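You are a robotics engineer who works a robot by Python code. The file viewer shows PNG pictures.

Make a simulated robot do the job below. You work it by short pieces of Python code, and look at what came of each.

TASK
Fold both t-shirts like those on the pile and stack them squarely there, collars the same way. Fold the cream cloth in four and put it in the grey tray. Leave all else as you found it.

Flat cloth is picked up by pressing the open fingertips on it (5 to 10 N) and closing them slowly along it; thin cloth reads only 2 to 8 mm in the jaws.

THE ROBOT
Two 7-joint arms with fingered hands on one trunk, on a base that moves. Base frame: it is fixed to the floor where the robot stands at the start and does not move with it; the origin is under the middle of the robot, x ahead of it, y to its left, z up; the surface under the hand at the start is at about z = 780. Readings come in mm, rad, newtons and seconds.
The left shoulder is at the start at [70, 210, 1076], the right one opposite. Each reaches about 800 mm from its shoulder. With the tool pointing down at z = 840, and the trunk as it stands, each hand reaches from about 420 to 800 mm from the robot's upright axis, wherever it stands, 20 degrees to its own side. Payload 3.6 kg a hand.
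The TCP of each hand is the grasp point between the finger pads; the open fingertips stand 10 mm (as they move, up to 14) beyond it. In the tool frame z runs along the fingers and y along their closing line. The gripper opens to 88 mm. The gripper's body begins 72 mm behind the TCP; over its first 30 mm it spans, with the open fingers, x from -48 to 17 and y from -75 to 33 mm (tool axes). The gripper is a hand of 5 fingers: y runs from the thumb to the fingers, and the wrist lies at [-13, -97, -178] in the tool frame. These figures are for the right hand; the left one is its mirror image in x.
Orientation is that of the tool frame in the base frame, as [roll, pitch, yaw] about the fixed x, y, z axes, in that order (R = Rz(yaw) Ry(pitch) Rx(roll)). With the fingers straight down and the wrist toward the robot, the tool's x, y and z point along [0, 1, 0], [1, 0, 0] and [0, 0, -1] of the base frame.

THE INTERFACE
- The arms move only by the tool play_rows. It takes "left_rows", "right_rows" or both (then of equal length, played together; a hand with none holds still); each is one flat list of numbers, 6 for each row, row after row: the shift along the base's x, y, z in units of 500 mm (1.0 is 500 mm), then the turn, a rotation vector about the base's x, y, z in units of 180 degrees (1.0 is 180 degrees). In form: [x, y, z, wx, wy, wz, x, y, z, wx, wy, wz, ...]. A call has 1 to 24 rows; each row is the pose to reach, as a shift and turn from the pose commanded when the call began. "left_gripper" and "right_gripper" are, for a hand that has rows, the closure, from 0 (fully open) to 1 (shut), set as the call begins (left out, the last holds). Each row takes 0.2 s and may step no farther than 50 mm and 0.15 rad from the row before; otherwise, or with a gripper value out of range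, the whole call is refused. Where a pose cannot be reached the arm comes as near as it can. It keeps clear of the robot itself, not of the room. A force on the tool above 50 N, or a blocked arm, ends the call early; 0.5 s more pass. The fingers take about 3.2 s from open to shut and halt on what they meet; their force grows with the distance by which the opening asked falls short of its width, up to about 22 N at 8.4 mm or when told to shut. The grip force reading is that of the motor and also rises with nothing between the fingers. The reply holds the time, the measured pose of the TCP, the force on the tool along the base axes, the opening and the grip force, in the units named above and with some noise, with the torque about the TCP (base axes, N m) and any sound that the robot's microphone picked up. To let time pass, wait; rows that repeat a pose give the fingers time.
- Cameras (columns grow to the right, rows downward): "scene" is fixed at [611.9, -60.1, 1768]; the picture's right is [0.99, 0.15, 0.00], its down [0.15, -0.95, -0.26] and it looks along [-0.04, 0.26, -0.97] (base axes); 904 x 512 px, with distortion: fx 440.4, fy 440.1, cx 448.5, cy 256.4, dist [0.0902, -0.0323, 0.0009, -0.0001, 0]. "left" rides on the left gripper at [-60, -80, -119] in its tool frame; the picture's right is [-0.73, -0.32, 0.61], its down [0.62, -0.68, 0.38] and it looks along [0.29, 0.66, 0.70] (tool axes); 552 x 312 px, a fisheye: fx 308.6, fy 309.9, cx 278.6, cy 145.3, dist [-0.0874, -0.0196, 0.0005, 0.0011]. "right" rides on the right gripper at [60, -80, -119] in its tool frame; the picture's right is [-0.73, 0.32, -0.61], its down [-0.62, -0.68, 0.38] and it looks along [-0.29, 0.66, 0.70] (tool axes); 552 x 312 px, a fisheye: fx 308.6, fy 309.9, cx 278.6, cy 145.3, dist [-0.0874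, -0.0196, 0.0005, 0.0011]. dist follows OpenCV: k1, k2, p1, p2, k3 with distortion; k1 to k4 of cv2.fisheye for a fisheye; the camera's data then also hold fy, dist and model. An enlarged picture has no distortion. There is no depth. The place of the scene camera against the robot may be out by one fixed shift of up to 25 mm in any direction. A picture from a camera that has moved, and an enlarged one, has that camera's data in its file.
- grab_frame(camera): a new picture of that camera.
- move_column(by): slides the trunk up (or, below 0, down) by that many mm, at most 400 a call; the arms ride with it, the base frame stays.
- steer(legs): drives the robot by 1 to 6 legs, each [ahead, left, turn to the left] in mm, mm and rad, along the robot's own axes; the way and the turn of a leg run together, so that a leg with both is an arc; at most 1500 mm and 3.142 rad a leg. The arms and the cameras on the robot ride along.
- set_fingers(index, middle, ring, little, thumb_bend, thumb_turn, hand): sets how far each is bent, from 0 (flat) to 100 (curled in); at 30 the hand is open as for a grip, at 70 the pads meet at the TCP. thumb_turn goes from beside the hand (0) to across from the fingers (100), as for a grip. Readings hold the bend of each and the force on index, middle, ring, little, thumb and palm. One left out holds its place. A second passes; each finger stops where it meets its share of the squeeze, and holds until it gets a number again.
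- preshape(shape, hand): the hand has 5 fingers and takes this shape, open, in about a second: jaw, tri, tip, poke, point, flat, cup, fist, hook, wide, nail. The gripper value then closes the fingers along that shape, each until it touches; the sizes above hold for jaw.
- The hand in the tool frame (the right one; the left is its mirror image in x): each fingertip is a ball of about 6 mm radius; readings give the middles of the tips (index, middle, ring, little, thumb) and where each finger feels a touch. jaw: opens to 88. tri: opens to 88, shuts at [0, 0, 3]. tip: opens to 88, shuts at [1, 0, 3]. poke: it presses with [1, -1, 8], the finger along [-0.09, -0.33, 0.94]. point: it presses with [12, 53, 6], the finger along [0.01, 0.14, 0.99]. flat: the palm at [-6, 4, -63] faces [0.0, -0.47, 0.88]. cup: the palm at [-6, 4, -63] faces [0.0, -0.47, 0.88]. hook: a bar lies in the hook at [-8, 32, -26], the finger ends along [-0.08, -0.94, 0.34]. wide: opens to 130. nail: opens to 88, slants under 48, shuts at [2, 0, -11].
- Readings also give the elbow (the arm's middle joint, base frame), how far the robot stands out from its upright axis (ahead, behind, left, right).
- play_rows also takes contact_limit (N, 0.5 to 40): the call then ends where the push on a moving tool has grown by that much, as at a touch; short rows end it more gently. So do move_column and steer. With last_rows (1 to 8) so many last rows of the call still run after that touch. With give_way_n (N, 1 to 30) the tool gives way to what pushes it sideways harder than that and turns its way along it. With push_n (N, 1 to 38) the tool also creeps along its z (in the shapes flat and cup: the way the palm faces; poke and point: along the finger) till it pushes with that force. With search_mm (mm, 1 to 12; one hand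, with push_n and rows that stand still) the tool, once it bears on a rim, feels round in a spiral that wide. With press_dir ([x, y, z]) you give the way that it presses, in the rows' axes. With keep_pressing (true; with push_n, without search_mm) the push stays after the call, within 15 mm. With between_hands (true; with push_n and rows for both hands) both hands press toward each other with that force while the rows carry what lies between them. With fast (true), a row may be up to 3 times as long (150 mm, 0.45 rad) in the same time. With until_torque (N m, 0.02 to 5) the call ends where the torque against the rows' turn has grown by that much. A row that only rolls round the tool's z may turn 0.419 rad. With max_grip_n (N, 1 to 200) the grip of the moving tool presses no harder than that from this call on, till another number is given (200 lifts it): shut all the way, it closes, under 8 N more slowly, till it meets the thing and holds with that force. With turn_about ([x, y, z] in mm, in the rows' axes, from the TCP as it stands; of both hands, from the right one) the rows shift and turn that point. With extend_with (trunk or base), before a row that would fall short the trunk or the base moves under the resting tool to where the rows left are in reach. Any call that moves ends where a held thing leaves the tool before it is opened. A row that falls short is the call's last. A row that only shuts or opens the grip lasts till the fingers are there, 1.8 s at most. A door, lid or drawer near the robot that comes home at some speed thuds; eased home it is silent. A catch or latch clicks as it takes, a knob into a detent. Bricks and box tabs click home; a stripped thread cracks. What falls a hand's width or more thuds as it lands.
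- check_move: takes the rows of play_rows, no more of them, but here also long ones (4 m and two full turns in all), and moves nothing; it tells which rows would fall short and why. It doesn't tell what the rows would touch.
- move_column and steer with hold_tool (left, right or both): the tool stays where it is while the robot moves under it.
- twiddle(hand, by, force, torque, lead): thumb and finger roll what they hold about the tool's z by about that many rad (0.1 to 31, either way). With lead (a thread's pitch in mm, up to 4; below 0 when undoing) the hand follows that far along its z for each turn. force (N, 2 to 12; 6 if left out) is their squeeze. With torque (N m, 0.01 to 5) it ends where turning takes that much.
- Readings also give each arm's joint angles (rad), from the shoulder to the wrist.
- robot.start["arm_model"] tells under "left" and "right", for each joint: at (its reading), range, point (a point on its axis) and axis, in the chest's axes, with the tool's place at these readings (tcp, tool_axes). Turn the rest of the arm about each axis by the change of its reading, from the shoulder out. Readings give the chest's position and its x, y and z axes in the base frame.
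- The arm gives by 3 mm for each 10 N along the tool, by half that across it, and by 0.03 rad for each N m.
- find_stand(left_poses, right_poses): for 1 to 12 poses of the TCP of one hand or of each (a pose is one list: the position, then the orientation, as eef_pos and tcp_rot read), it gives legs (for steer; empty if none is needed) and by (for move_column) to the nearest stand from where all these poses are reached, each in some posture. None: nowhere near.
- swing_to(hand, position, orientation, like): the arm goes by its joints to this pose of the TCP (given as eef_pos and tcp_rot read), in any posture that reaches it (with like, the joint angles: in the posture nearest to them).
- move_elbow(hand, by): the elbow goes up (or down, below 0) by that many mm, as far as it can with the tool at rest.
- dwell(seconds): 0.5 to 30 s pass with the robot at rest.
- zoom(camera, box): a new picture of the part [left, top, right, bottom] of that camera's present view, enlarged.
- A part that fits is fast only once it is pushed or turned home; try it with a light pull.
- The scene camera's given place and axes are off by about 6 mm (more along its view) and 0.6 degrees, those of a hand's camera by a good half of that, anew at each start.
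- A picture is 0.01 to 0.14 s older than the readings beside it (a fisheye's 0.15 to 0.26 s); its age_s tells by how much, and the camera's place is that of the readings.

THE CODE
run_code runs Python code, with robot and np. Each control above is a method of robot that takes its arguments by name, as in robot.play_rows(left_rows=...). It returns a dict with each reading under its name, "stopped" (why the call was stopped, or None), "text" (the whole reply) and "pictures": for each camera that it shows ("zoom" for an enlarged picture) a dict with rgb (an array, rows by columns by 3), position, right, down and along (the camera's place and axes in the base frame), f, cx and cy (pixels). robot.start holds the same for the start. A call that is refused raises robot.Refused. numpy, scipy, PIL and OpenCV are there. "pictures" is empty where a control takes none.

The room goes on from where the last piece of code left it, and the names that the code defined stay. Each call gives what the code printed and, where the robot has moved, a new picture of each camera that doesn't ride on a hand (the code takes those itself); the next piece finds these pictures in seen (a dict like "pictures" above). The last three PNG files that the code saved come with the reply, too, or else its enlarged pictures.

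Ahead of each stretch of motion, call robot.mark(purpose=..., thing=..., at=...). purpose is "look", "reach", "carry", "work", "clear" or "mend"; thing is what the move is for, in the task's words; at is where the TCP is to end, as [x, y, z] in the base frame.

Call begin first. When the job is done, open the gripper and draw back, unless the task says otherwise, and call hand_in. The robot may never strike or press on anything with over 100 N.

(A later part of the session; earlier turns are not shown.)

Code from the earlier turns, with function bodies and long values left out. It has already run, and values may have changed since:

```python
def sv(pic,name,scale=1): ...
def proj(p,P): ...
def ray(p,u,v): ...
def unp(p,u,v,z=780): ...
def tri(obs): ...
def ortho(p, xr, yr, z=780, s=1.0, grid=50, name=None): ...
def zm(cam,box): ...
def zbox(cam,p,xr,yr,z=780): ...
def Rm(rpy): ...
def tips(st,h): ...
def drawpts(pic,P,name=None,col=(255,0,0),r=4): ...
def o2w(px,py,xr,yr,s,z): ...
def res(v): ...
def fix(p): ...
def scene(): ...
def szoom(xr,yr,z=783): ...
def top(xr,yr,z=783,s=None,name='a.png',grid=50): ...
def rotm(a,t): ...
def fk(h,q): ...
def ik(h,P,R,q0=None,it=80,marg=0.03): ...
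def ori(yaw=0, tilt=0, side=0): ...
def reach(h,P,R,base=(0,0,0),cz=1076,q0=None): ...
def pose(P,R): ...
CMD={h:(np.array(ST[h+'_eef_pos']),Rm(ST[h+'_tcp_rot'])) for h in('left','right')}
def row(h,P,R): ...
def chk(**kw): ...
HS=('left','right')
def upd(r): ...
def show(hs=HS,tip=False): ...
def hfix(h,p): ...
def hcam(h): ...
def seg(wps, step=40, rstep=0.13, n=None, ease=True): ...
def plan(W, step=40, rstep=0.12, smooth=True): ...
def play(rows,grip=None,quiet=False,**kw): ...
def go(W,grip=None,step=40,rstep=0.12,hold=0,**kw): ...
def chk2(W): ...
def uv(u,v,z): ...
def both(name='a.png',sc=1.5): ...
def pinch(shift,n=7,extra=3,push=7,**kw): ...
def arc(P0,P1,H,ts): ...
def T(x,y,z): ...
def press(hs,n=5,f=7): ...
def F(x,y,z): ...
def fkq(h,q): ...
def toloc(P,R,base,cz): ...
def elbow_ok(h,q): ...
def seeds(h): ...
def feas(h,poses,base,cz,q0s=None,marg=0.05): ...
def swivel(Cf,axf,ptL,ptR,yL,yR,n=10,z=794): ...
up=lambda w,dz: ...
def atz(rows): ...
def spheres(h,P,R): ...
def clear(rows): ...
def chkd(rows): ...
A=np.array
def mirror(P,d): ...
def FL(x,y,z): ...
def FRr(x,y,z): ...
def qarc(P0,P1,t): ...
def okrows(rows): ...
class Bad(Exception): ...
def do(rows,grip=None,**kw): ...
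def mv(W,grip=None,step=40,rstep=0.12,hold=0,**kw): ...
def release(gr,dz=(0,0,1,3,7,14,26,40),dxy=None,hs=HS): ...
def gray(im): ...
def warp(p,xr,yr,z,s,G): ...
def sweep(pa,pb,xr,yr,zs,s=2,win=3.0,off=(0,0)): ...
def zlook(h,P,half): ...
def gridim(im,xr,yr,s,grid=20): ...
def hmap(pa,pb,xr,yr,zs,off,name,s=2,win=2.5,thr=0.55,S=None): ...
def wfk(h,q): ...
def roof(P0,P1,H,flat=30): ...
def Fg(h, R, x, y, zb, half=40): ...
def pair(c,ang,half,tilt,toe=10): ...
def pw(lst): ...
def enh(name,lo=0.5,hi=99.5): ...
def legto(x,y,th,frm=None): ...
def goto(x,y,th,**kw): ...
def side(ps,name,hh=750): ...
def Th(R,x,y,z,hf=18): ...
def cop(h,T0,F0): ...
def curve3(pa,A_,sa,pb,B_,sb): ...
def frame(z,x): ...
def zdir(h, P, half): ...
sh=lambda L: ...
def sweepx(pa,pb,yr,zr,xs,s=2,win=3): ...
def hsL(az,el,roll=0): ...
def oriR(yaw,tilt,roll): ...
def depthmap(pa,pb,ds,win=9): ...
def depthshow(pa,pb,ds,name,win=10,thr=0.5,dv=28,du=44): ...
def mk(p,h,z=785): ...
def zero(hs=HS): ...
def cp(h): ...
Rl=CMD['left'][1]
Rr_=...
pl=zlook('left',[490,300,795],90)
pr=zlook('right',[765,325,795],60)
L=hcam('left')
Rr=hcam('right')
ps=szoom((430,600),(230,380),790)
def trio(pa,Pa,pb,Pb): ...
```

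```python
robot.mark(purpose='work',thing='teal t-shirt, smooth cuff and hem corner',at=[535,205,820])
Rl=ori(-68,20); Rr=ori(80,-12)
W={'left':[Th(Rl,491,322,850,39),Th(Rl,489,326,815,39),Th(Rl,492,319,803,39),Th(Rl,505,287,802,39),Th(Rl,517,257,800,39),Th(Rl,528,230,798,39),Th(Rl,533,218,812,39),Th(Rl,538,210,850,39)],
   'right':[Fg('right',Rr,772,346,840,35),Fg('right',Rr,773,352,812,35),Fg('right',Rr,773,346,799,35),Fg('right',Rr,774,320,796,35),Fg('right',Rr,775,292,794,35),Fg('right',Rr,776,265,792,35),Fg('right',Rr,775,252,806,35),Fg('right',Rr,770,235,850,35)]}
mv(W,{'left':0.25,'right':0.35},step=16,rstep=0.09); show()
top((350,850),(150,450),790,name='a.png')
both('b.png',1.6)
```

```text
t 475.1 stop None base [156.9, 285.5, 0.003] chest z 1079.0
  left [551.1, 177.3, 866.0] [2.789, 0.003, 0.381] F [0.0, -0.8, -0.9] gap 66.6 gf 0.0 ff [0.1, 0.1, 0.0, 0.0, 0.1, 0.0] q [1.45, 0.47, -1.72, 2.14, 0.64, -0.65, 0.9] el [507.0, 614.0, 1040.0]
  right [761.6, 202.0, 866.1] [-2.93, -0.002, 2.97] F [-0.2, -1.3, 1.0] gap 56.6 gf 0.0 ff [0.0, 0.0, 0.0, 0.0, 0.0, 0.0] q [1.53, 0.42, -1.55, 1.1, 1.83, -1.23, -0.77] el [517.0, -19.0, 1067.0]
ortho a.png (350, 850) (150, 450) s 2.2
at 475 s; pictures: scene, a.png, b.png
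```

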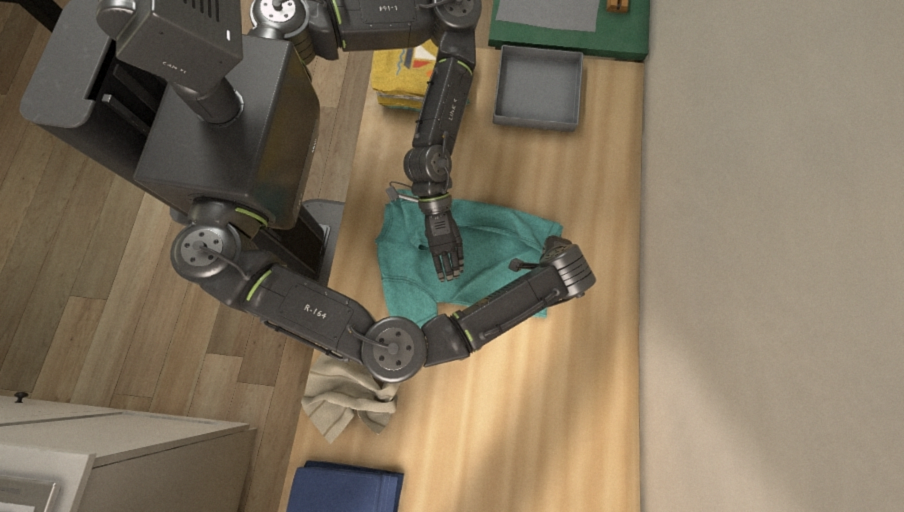

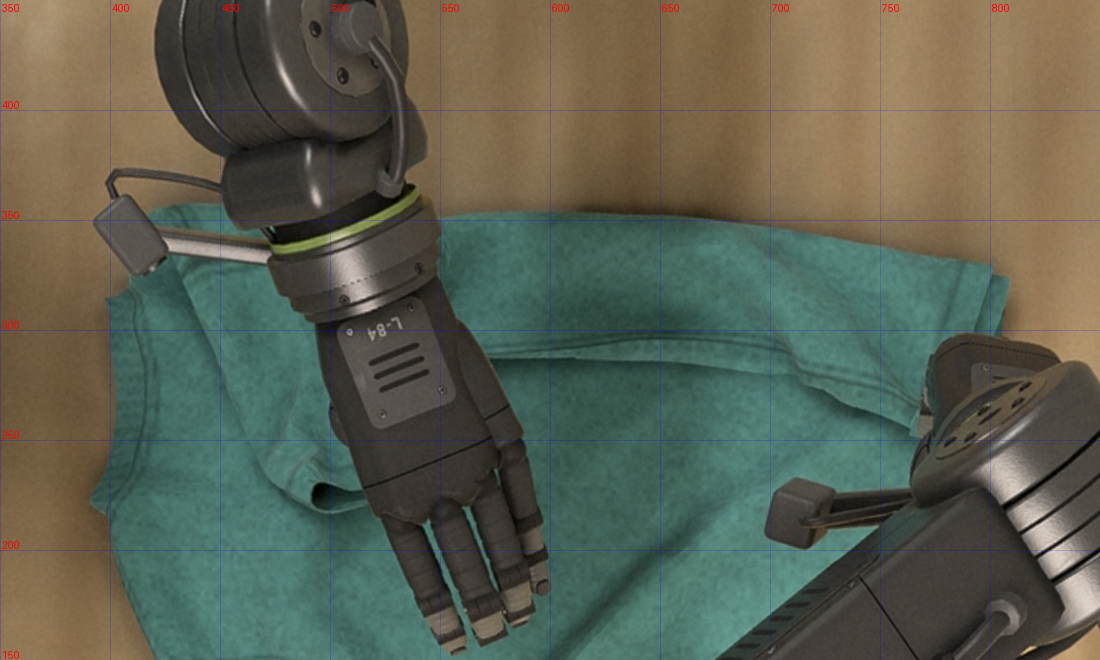

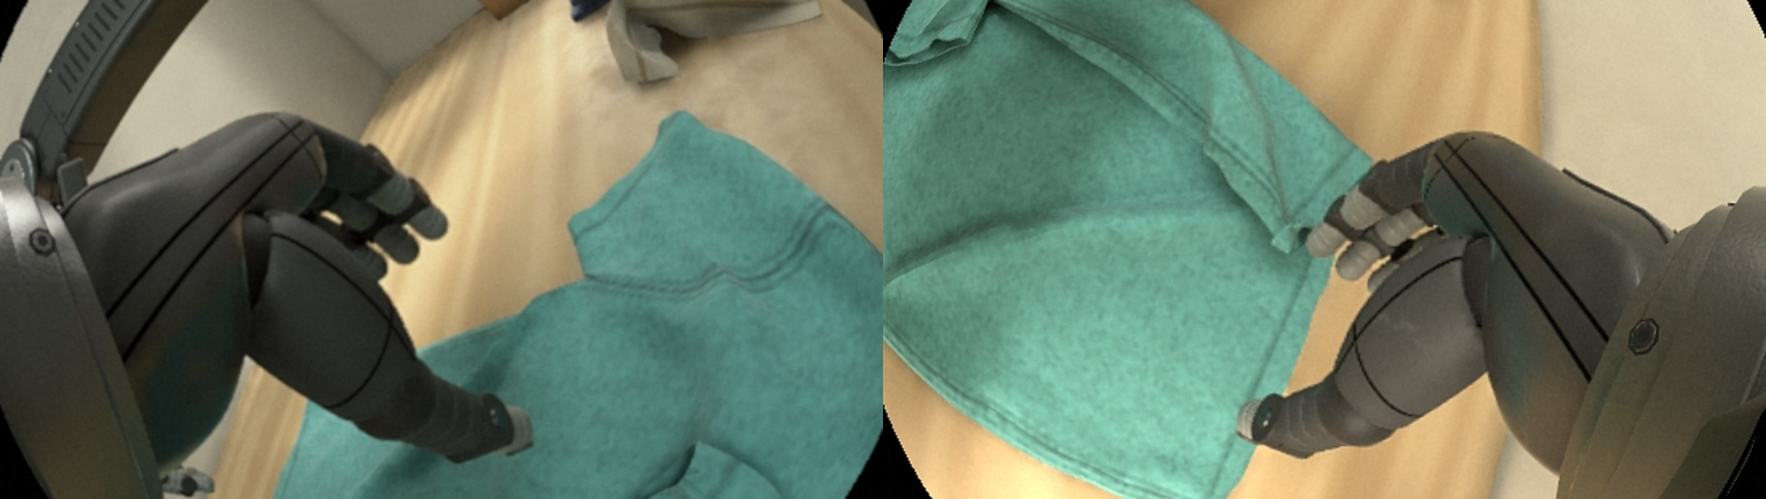

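```python
top((350,850),(0,420),787,name='a.png')
Rr=hcam('right'); L=hcam('left')
ortho(Rr,(550,850),(60,400),787,2.8,25,'b.png')
ortho(L,(380,720),(-20,280),784,3,25,'c.png')
```

```text
ortho a.png (350, 850) (0, 420) s 2.2
at 475 s; pictures: a.png, b.png, c.png
```

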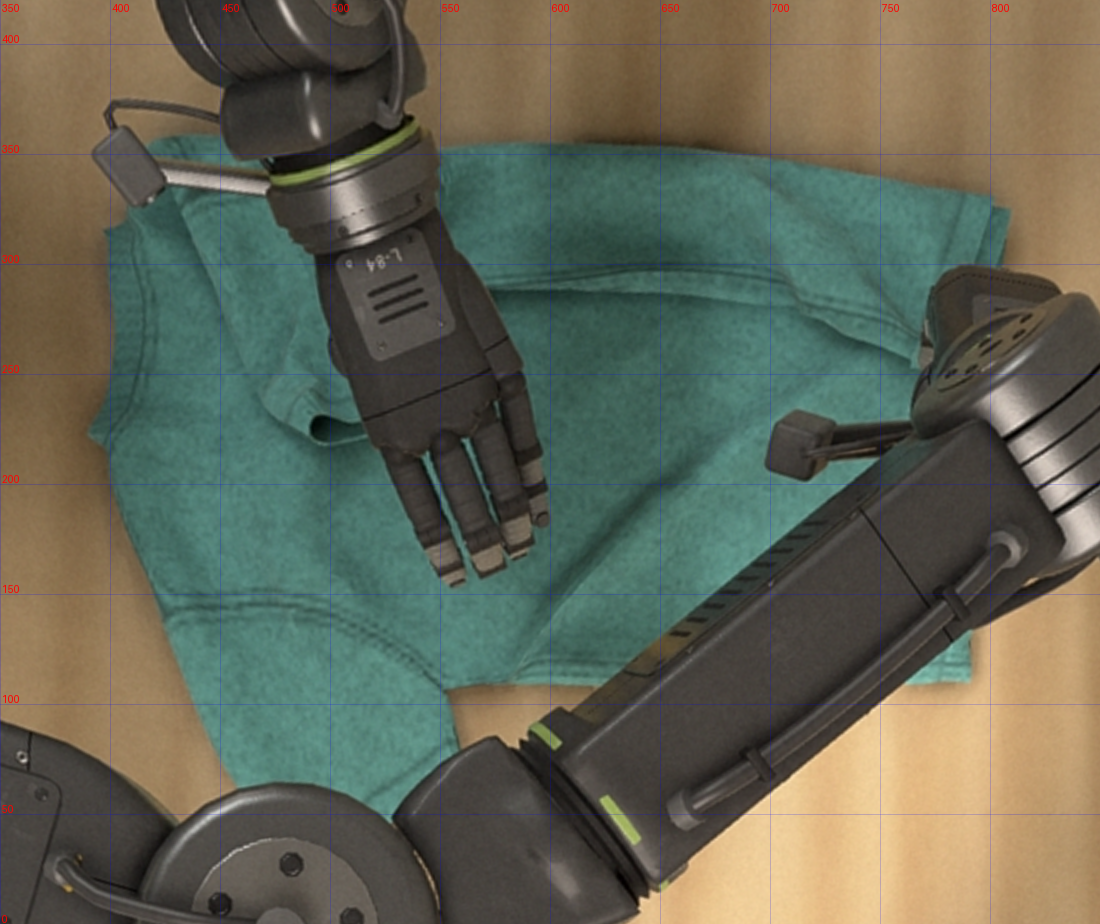

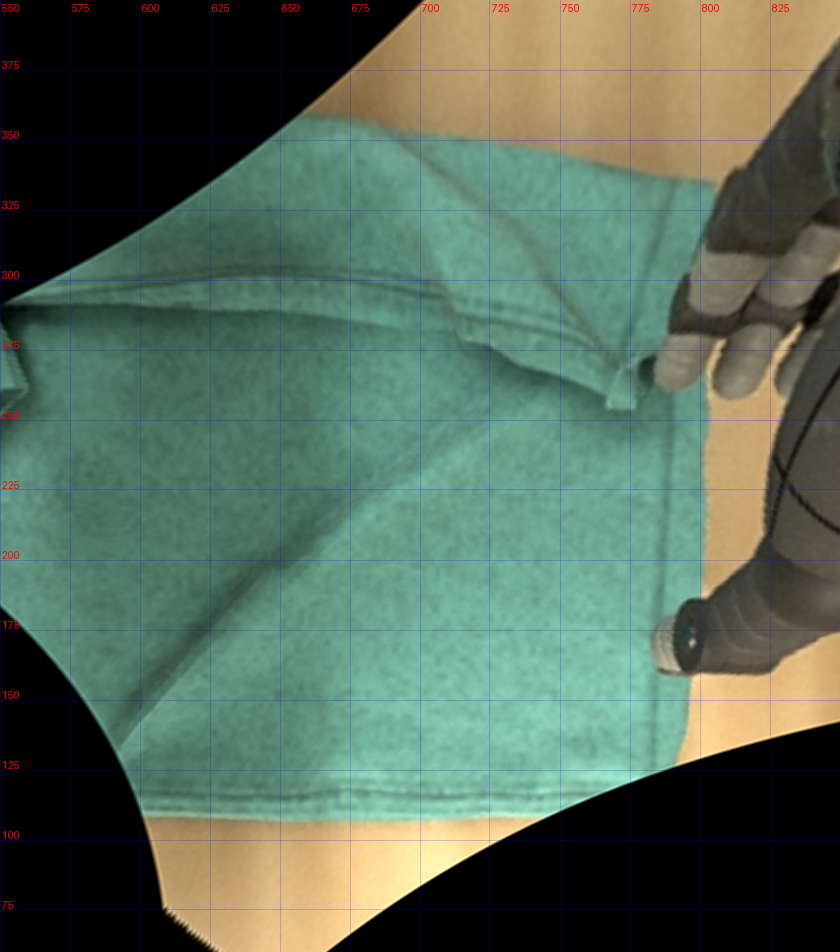

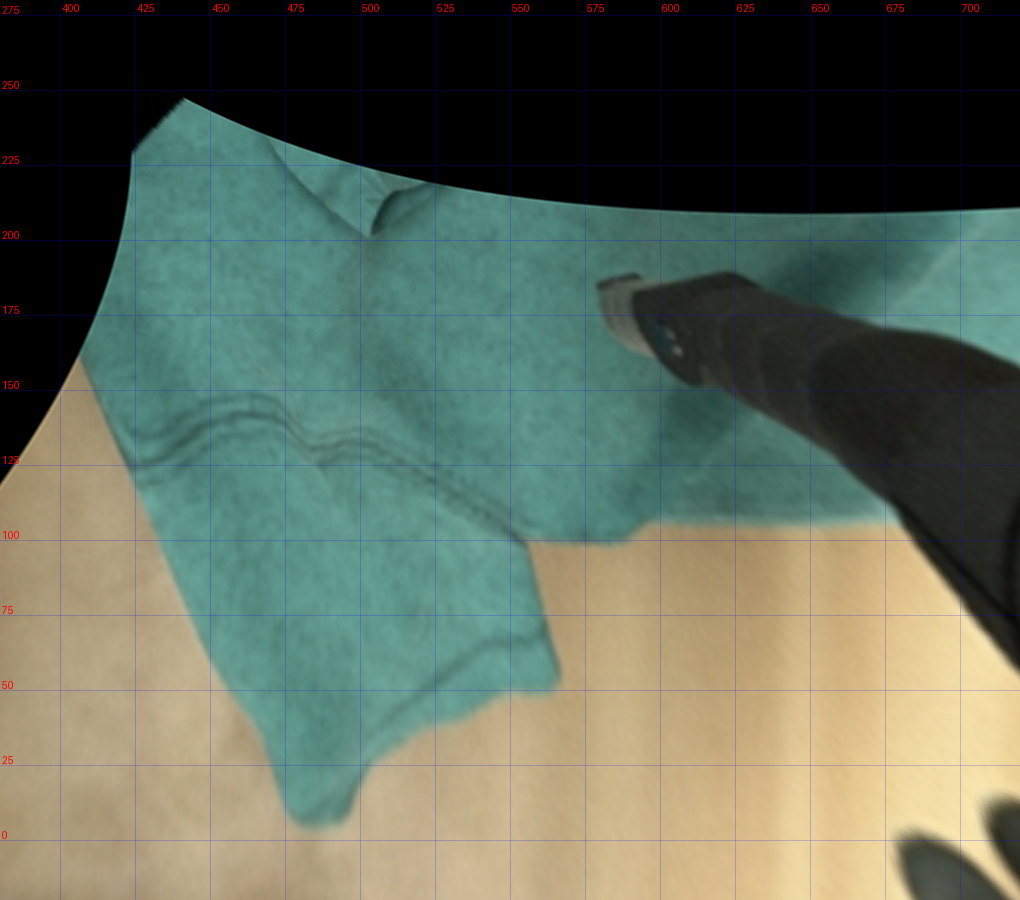

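```python
W={'right':[(A([735,120,890.]),ori(86,-6)),(A([650,40,900.]),ori(95,-2)),(A([560,40,880.]),ori(104,0)),(A([511,74,835.]),ori(108,1.5))],
   'left':[(A([560,200,885.]),ori(-68,16)),(A([620,215,895.]),ori(-69,10)),(A([715,185,880.]),ori(-71,5)),(A([757,139,835.]),ori(-72,1.5))]}
rows=plan(W,35,0.12); chkd(rows)
```

```text
every row is in reach
rows 11 clear (np.float64(69.7), 6)
at 475 s; pictures: scene
```

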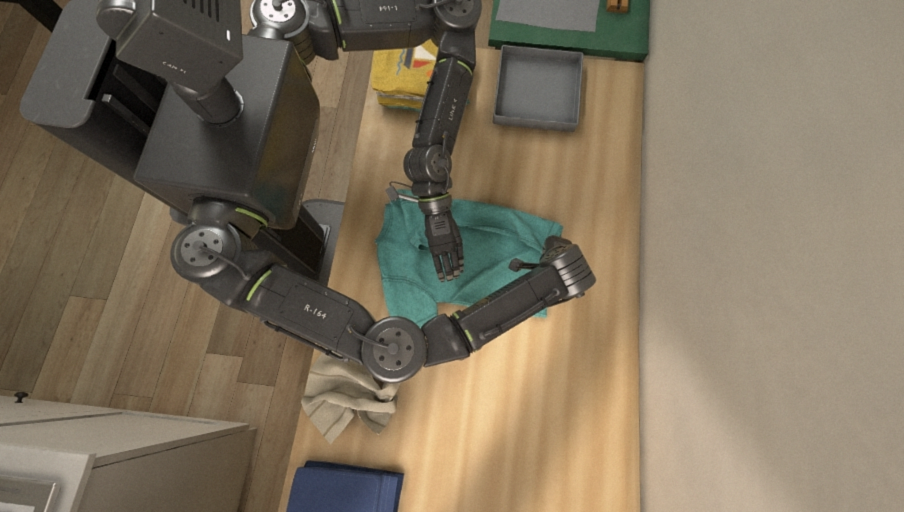

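```python
robot.mark(purpose='reach',thing='teal t-shirt, right cuff and hem corner',at=[511,74,792])
do(rows,{'left':0.59,'right':0.59}); show(tip=True); zero()
top((350,850),(0,420),787,name='a.png')
pl=zlook('left',[765,125,785],70); pr=zlook('right',[515,65,785],80)
side([mk(pl,'left'),mk(pr,'right')],'b.png',620)
```

```text
t 478.2 stop None base [156.9, 285.5, 0.003] chest z 1078.5
  left [757.6, 138.1, 834.6] [3.117, 0.0, 0.311] F [-0.7, -0.1, 0.0] gap 35.4 gf 0.0 ff [0.0, 0.0, 0.0, 0.1, 0.0, 0.0] q [1.48, -0.1, -1.68, 0.76, 1.91, -0.83, -0.55] el [525.0, 440.0, 1049.0]
    tips [[759.9, 113.9, 831.2], [773.6, 117.6, 831.7], [787.4, 122.1, 835.6], [799.2, 124.6, 845.5], [750.1, 162.1, 831.2]]
  right [511.6, 73.5, 835.4] [3.117, 0.002, -2.833] F [0.1, -0.6, -0.1] gap 36.1 gf 0.0 ff [0.0, 0.0, 0.1, 0.1, 0.0, 0.1] q [1.45, 1.3, -1.66, 2.11, 2.07, -1.12, -1.25] el [335.0, -209.0, 1063.0]
    tips [[499.1, 94.8, 833.0], [512.5, 99.0, 832.9], [526.0, 104.2, 835.6], [538.0, 108.7, 846.0], [518.8, 51.0, 833.3]]
ortho a.png (350, 850) (0, 420) s 2.2
at 478 s; pictures: scene, a.png, b.png
```

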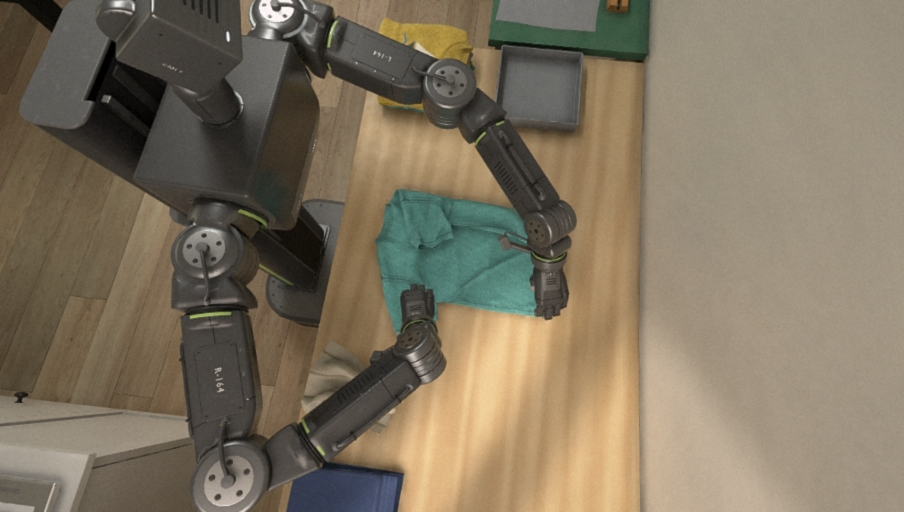

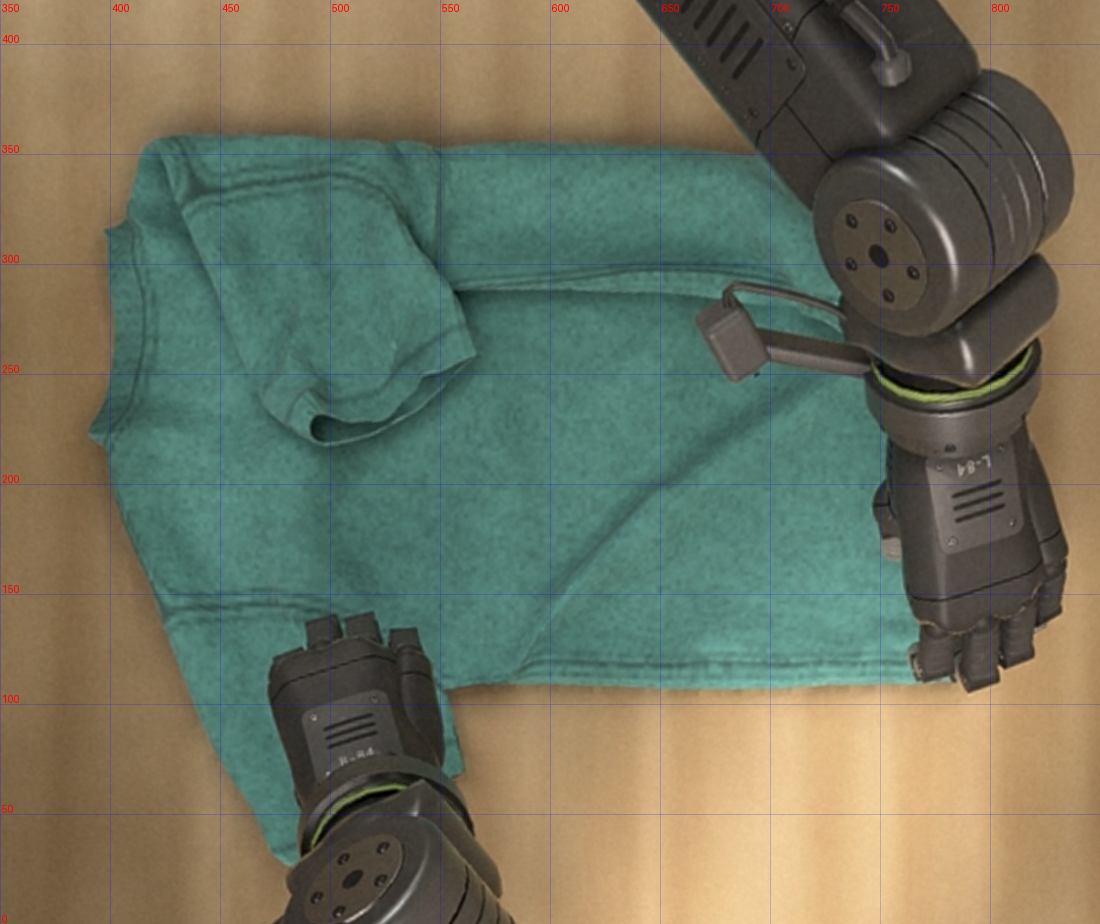

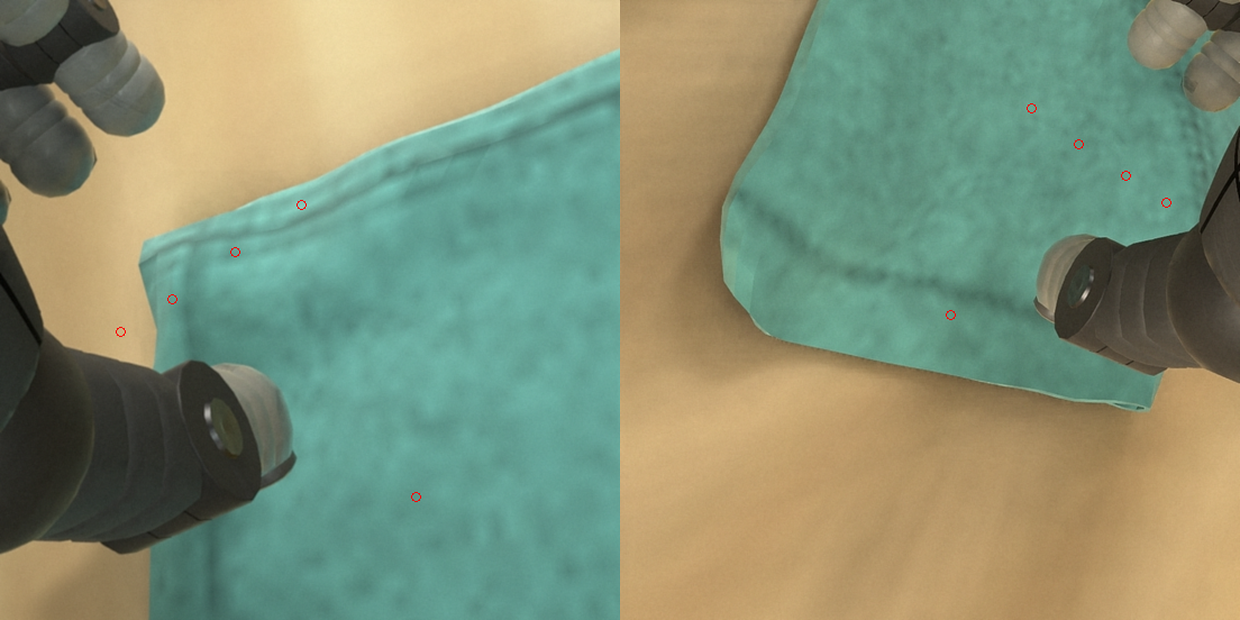

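```python
W={'right':[(A([512,72,796.]),ori(108,1.5))],'left':[(A([757,139,796.]),ori(-72,1.5))]}
mv(W,step=14)
press(HS,5,8); show()
print(cp('left'),cp('right'))
```

```text
t 481.1 stop None base [157.0, 285.5, 0.003] chest z 1078.8
  left [755.7, 139.7, 791.4] [3.119, -0.002, 0.311] F [-0.2, 0.0, 7.8] gap 35.5 gf 0.1 ff [0.0, 0.1, 0.0, 0.0, 0.0, 0.1] q [1.39, -0.13, -1.66, 0.68, 1.88, -0.8, -0.62] el [519.0, 431.0, 1022.0]
  right [510.8, 72.6, 791.7] [3.117, 0.004, -2.826] F [0.4, -1.2, 7.2] gap 36.7 gf 0.1 ff [0.0, 0.2, 0.0, 0.0, 0.0, 0.0] q [1.35, 1.26, -1.7, 2.06, 2.02, -1.05, -1.33] el [342.0, -205.0, 1050.0]
left centre of pressure (tool x,y) -0.1 -23.0 F [ 0.5  0.2 -7.8] T [0.177 0.004 0.03 ]
right centre of pressure (tool x,y) -7.9 -27.9 F [-0.1 -0.5 -7.3] T [ 0.209 -0.059  0.008]
-22.99536297122721 -27.925143563339454
at 481 s; pictures: scene
```

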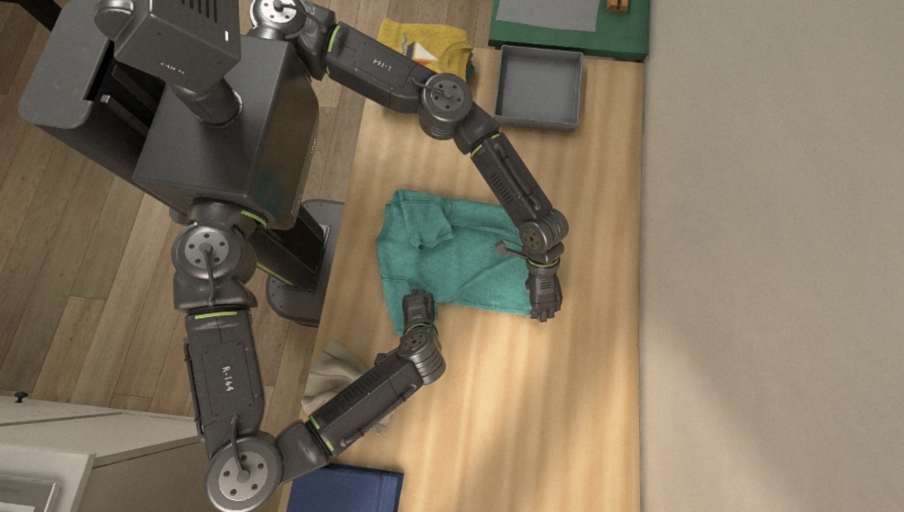

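```python
r=play({'left':[(CMD['left'][0],ori(-72,0.3))]*4,'right':[(CMD['right'][0],ori(108,0.0))]*4},push_n=8,quiet=True); show()
print(cp('left'),cp('right'))
```

```text
t 482.6 stop None base [156.9, 285.5, 0.003] chest z 1078.6
  left [756.0, 139.3, 790.8] [3.133, 0.003, 0.319] F [0.2, -0.3, 7.5] gap 36.9 gf 0.1 ff [0.0, 0.0, 0.0, 0.1, 0.0, 0.1] q [1.39, -0.15, -1.66, 0.65, 1.88, -0.82, -0.62] el [518.0, 425.0, 1023.0]
  right [511.1, 72.9, 791.7] [3.136, 0.002, -2.824] F [-1.1, -0.5, 8.4] gap 35.4 gf 0.2 ff [0.1, 0.0, 0.0, 0.0, 0.0, 0.1] q [1.36, 1.26, -1.7, 2.06, 2.0, -1.05, -1.3] el [344.0, -204.9, 1050.0]
left centre of pressure (tool x,y) 3.1 -17.5 F [ 0.8  0.5 -7.5] T [0.126 0.03  0.039]
right centre of pressure (tool x,y) -8.3 -1.7 F [ 1.1  0.5 -8.5] T [ 0.01  -0.061  0.01 ]
-17.459796435387673 -1.671147908144739
at 483 s; pictures: scene
```

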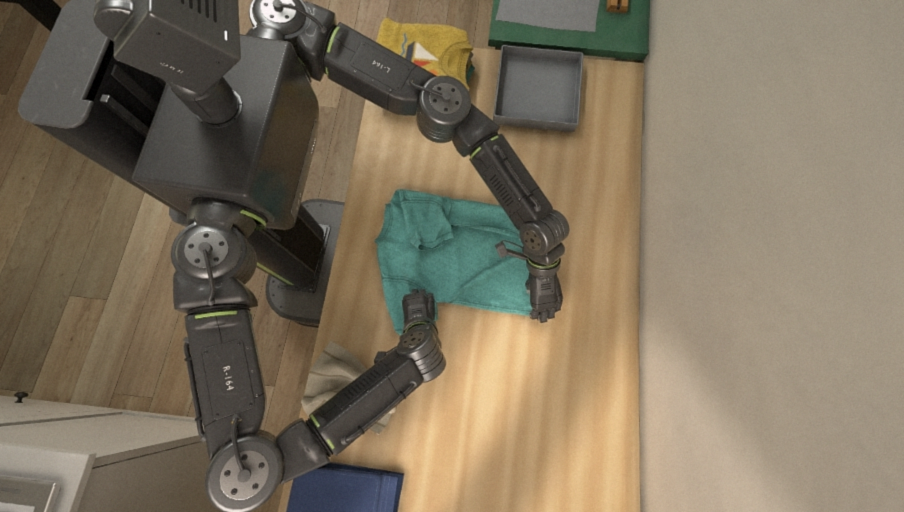

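```python
robot.mark(purpose='work',thing='teal t-shirt, right side fold',at=[503,150,870])
sh=A([-5.6,17.1,0]); n=7
rows={'left':[(CMD['left'][0]+sh*min(1,(i+1)/n),ori(-72,-0.7)) for i in range(n+3)],'right':[(CMD['right'][0]+sh*min(1,(i+1)/n),CMD['right'][1]) for i in range(n+3)]}
r=play(rows,grip={'left':1,'right':1},push_n=8.5,quiet=True); show()
W={'right':[(A([506,93,805.]),ori(108,0)),(A([505,103,828.]),ori(106,-2))],'left':[(A([751,158,802.]),ori(-72,2)),(A([752,161,816.]),ori(-72,8))]}
mv(W,step=8,rstep=0.05); show()
both('b.png',1.6)
```

```text
t 485.2 stop None base [157.0, 285.5, 0.005] chest z 1078.6
  left [750.7, 156.4, 791.6] [-3.135, 0.0, 0.319] F [0.9, -0.3, 8.9] gap 0.0 gf 22.0 ff [0.0, 0.0, 0.1, 0.1, 0.0, 0.1] q [1.41, -0.06, -1.69, 0.79, 1.84, -0.8, -0.54] el [524.0, 451.0, 1027.0]
  right [506.1, 89.1, 792.0] [3.138, 0.003, -2.826] F [1.6, -2.2, 9.0] gap 0.0 gf 21.9 ff [0.0, 0.0, 0.0, 0.0, 0.0, 0.0] q [1.35, 1.24, -1.7, 2.1, 1.96, -1.02, -1.24] el [350.0, -202.0, 1048.0]
t 487.6 stop None base [157.0, 285.5, 0.003] chest z 1078.5
  left [751.9, 161.4, 812.4] [3.009, -0.003, 0.313] F [-0.5, -0.6, -0.6] gap 0.0 gf 22.1 ff [0.1, 0.1, 0.1, 0.1, 0.0, 0.0] q [1.4, 0.07, -1.63, 0.98, 1.83, -0.7, -0.53] el [528.0, 492.0, 1025.0]
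  right [505.3, 103.3, 824.9] [-3.107, -0.009, -2.864] F [-1.1, -0.7, 0.1] gap 0.0 gf 22.4 ff [0.1, 0.1, 0.0, 0.1, 0.0, 0.1] q [1.42, 1.22, -1.66, 2.18, 1.93, -1.06, -1.05] el [356.0, -200.0, 1057.0]
at 488 s; pictures: scene, b.png
```

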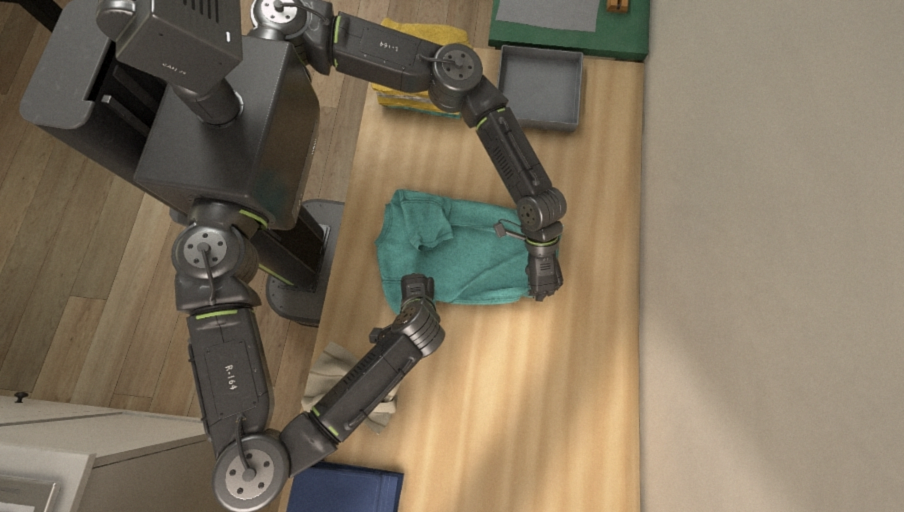

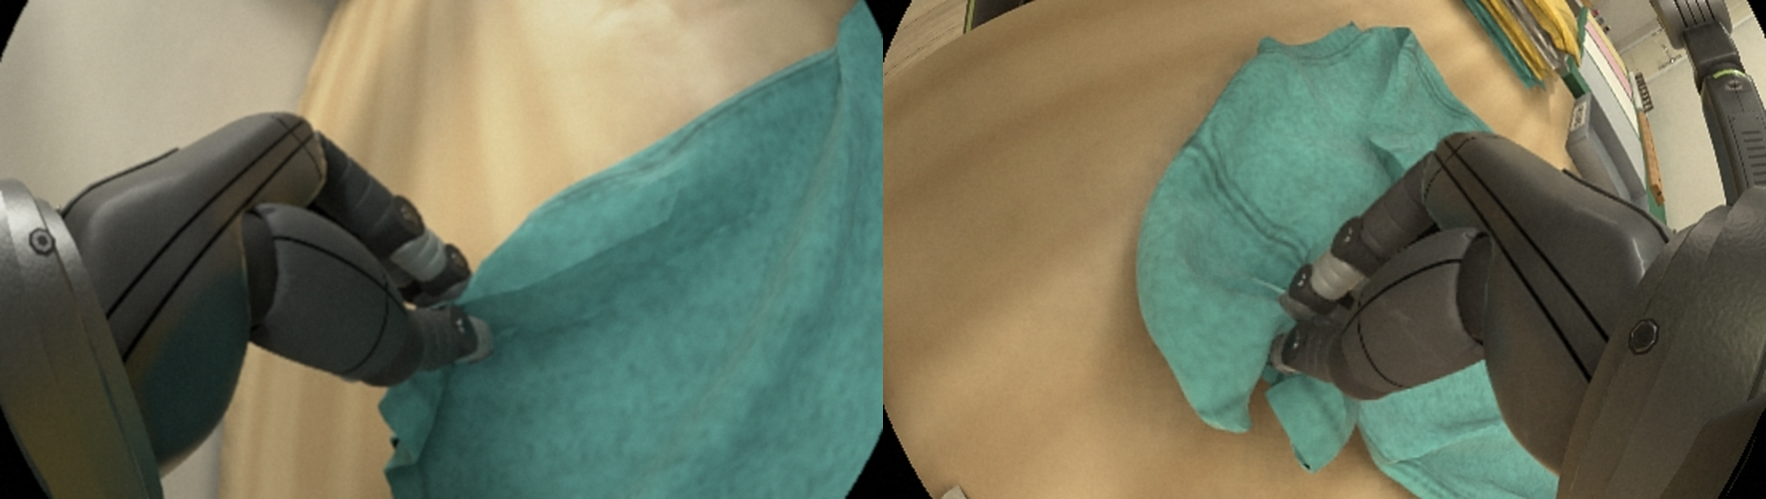

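```python
W={'right':[(A([503,130,856.]),ori(102,-5)),(A([500,160,870.]),ori(98,-8)),(A([499,199,863.]),ori(92,-12)),(A([499,235,836.]),ori(86,-16))],
   'left':[(A([753,166,826.]),ori(-72,15)),(A([755,173,832.]),ori(-72,22)),(A([756,186,831.]),ori(-72,26)),(A([756,198,823.]),ori(-72,32))]}
mv(W,step=14,rstep=0.06); show()
top((350,850),(50,400),790,name='a.png')
both('b.png',1.6)
```

```text
t 491.4 stop None base [157.0, 285.5, 0.003] chest z 1080.7
  left [756.4, 197.3, 822.6] [2.578, 0.0, 0.311] F [0.6, -0.9, -0.1] gap 0.0 gf 21.7 ff [0.1, 0.1, 0.0, 0.1, 0.0, 0.0] q [1.09, 0.3, -1.28, 1.19, 2.0, -0.53, -1.0] el [495.0, 565.0, 950.0]
  right [498.7, 235.8, 835.9] [-2.866, 0.0, 3.073] F [-0.1, -1.1, 0.7] gap 0.0 gf 21.8 ff [0.0, 0.0, 0.0, 0.0, 0.0, 0.0] q [1.56, 0.7, -1.73, 2.27, 1.42, -1.08, 0.08] el [478.0, -98.0, 1073.0]
ortho a.png (350, 850) (50, 400) s 2.2
at 491 s; pictures: scene, a.png, b.png
```

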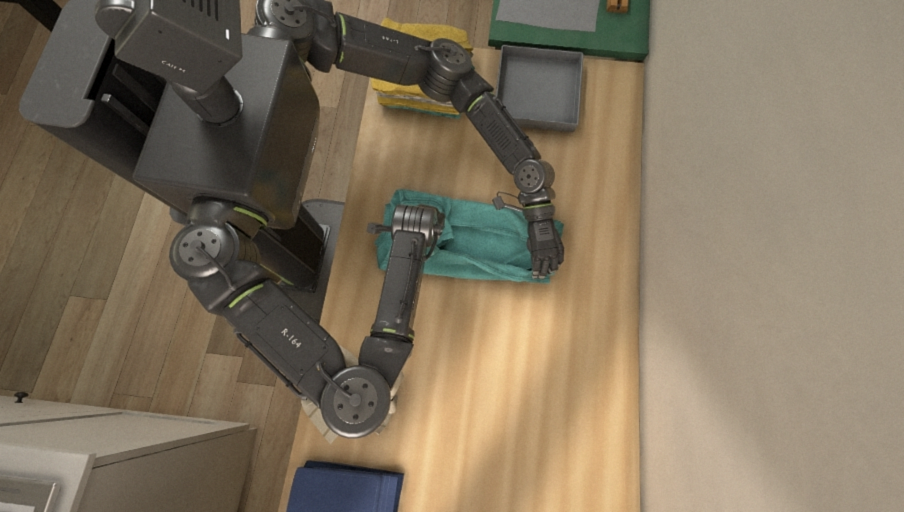

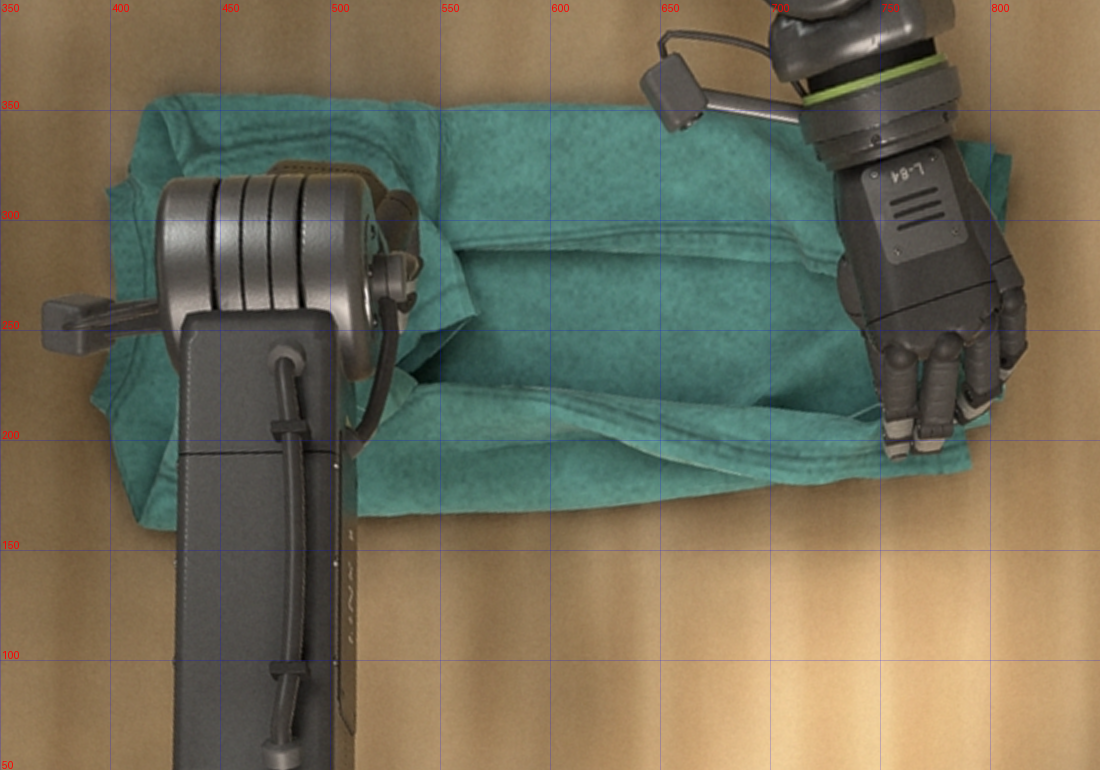

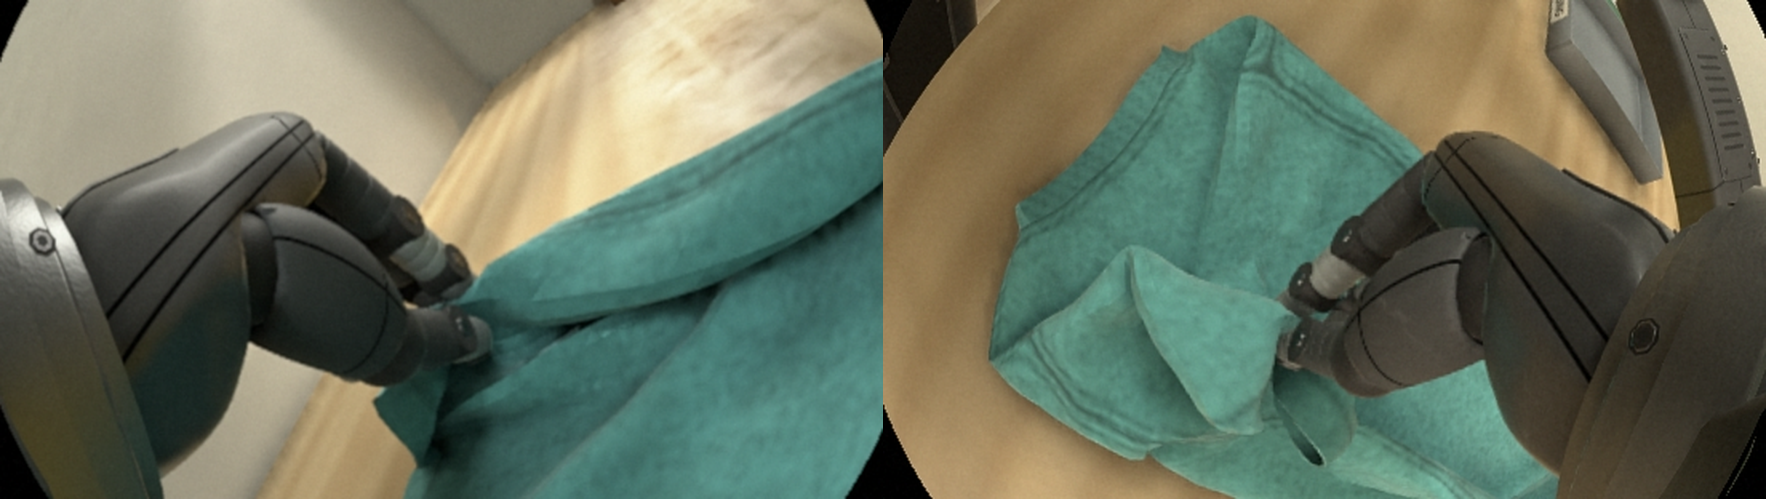

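```python
W={'right':[(A([499,252,829.]),ori(84,-17)),(A([499,264,818.]),ori(82,-18))],
   'left':[(A([757,188,814.]),ori(-72,33)),(A([757,184,803.]),ori(-72,35))]}
mv(W,step=8,rstep=0.05); show()
top((350,850),(120,400),790,name='a.png')
both('b.png',1.6)
```

```text
t 492.9 stop None base [157.0, 285.5, 0.003] chest z 1080.0
  left [756.6, 184.3, 802.6] [2.534, 0.001, 0.317] F [-0.1, -1.0, 0.7] gap 0.0 gf 21.9 ff [0.1, 0.0, 0.0, 0.0, 0.1, 0.0] q [1.03, 0.25, -1.24, 1.12, 2.06, -0.51, -1.13] el [489.0, 550.0, 932.0]
  right [499.2, 263.7, 817.9] [-2.824, 0.003, 3.007] F [0.3, -0.6, 1.3] gap 0.0 gf 21.6 ff [0.1, 0.0, 0.1, 0.0, 0.1, 0.0] q [1.53, 0.57, -1.75, 2.21, 1.34, -1.11, 0.24] el [498.0, -63.1, 1064.0]
ortho a.png (350, 850) (120, 400) s 2.2
at 493 s; pictures: scene, a.png, b.png
```

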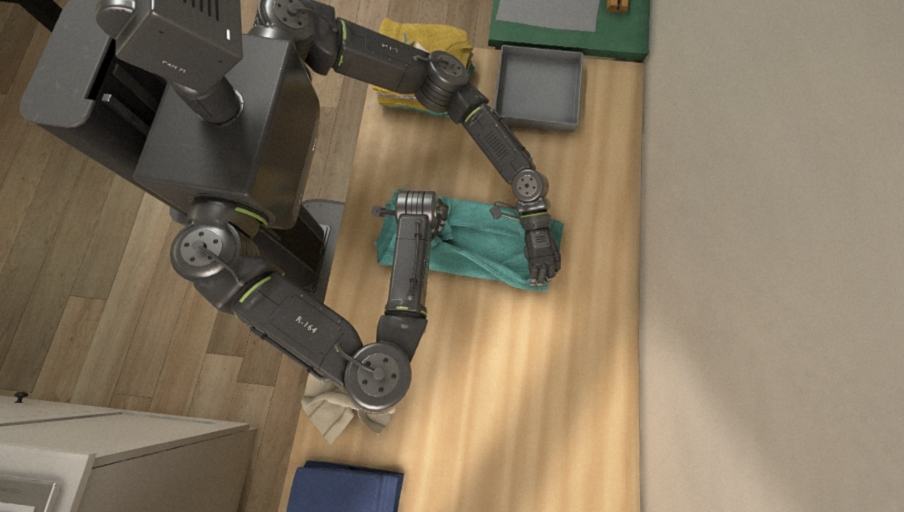

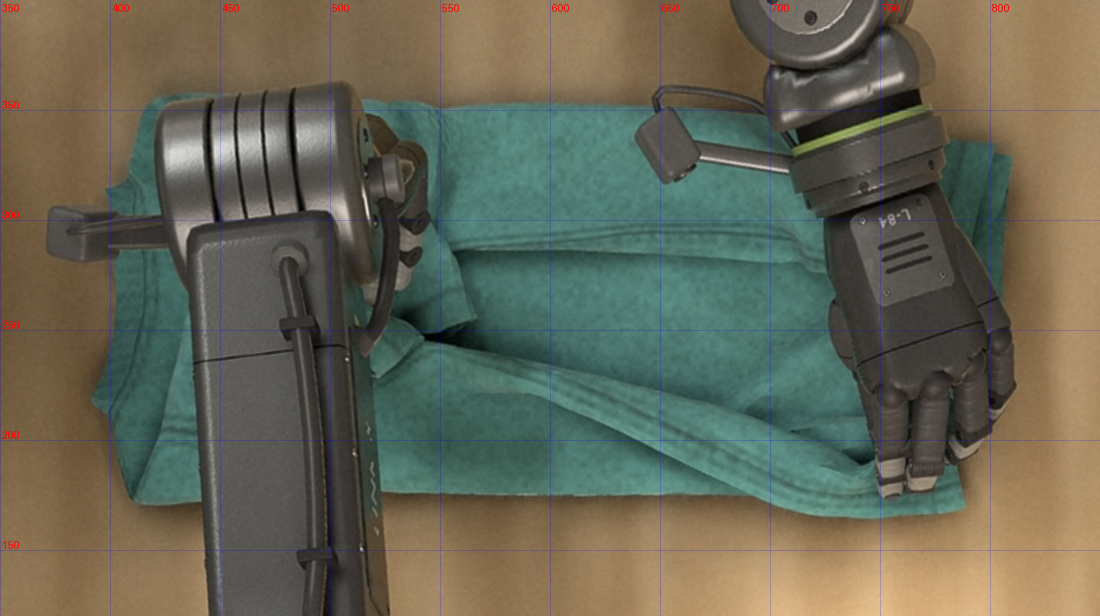

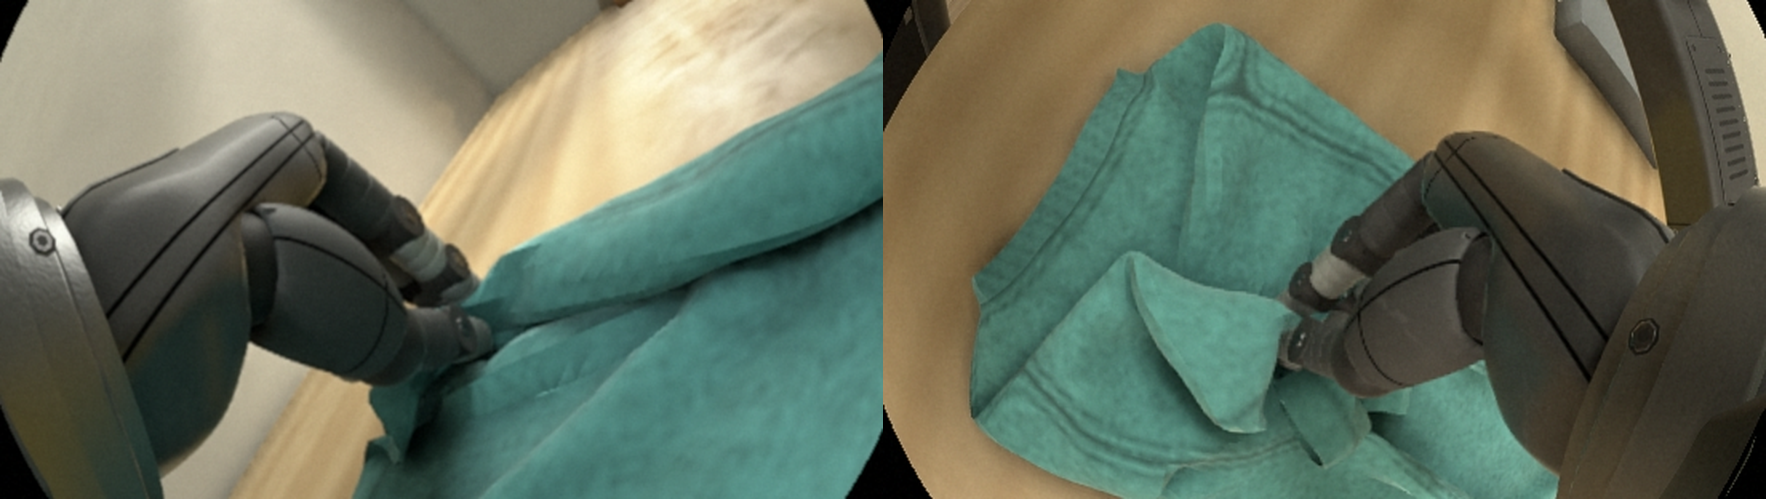

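```python
robot.mark(purpose='clear',thing='teal t-shirt',at=[490,235,860])
Rl=CMD['left'][1]; Rr=CMD['right'][1]
RL=ori(-76,-8); RR=ori(86,20)
r0=CMD['right'][0]; l0=CMD['left'][0]
rows={'right':[(r0+[0,0,z],Rr) for z in (0,0,1,3,7)],'left':[(l0+[0,y,z],Rl) for y,z in ((0,0),(0,1),(1,3),(2,6),(3,11))]}
play(rows,{'left':0.35,'right':0.25},quiet=True)
W={'right':[(A([498,262,842.]),ori(83,-10)),(A([494,245,860.]),ori(85,8)),Th(RR,487,195,845,39)],
   'left':[(A([758,189,830.]),ori(-73,25)),(A([759,188,842.]),ori(-75,6)),Fg('left',RL,770,150,828,35)]}
mv(W,step=18,rstep=0.11); show()
top((350,850),(120,400),795,name='a.png')
both('b.png',1.6)
```

```text
t 498.4 stop None base [156.9, 285.5, 0.003] chest z 1079.1
  left [759.9, 182.5, 841.7] [-3.006, 0.002, 0.243] F [-0.6, -0.2, -0.5] gap 57.5 gf 0.1 ff [0.0, 0.0, 0.0, 0.0, 0.0, 0.0] q [1.51, -0.1, -1.65, 0.69, 1.88, -1.05, -0.64] el [526.0, 441.0, 1059.0]
  right [489.1, 229.1, 861.1] [2.8, -0.005, 3.07] F [0.2, -0.8, 0.2] gap 66.6 gf 0.1 ff [0.0, 0.0, 0.1, 0.0, 0.0, 0.0] q [1.29, 1.14, -1.6, 2.38, 1.69, -0.53, -0.48] el [375.0, -188.0, 1036.0]
ortho a.png (350, 850) (120, 400) s 2.2
at 498 s; pictures: scene, a.png, b.png
```

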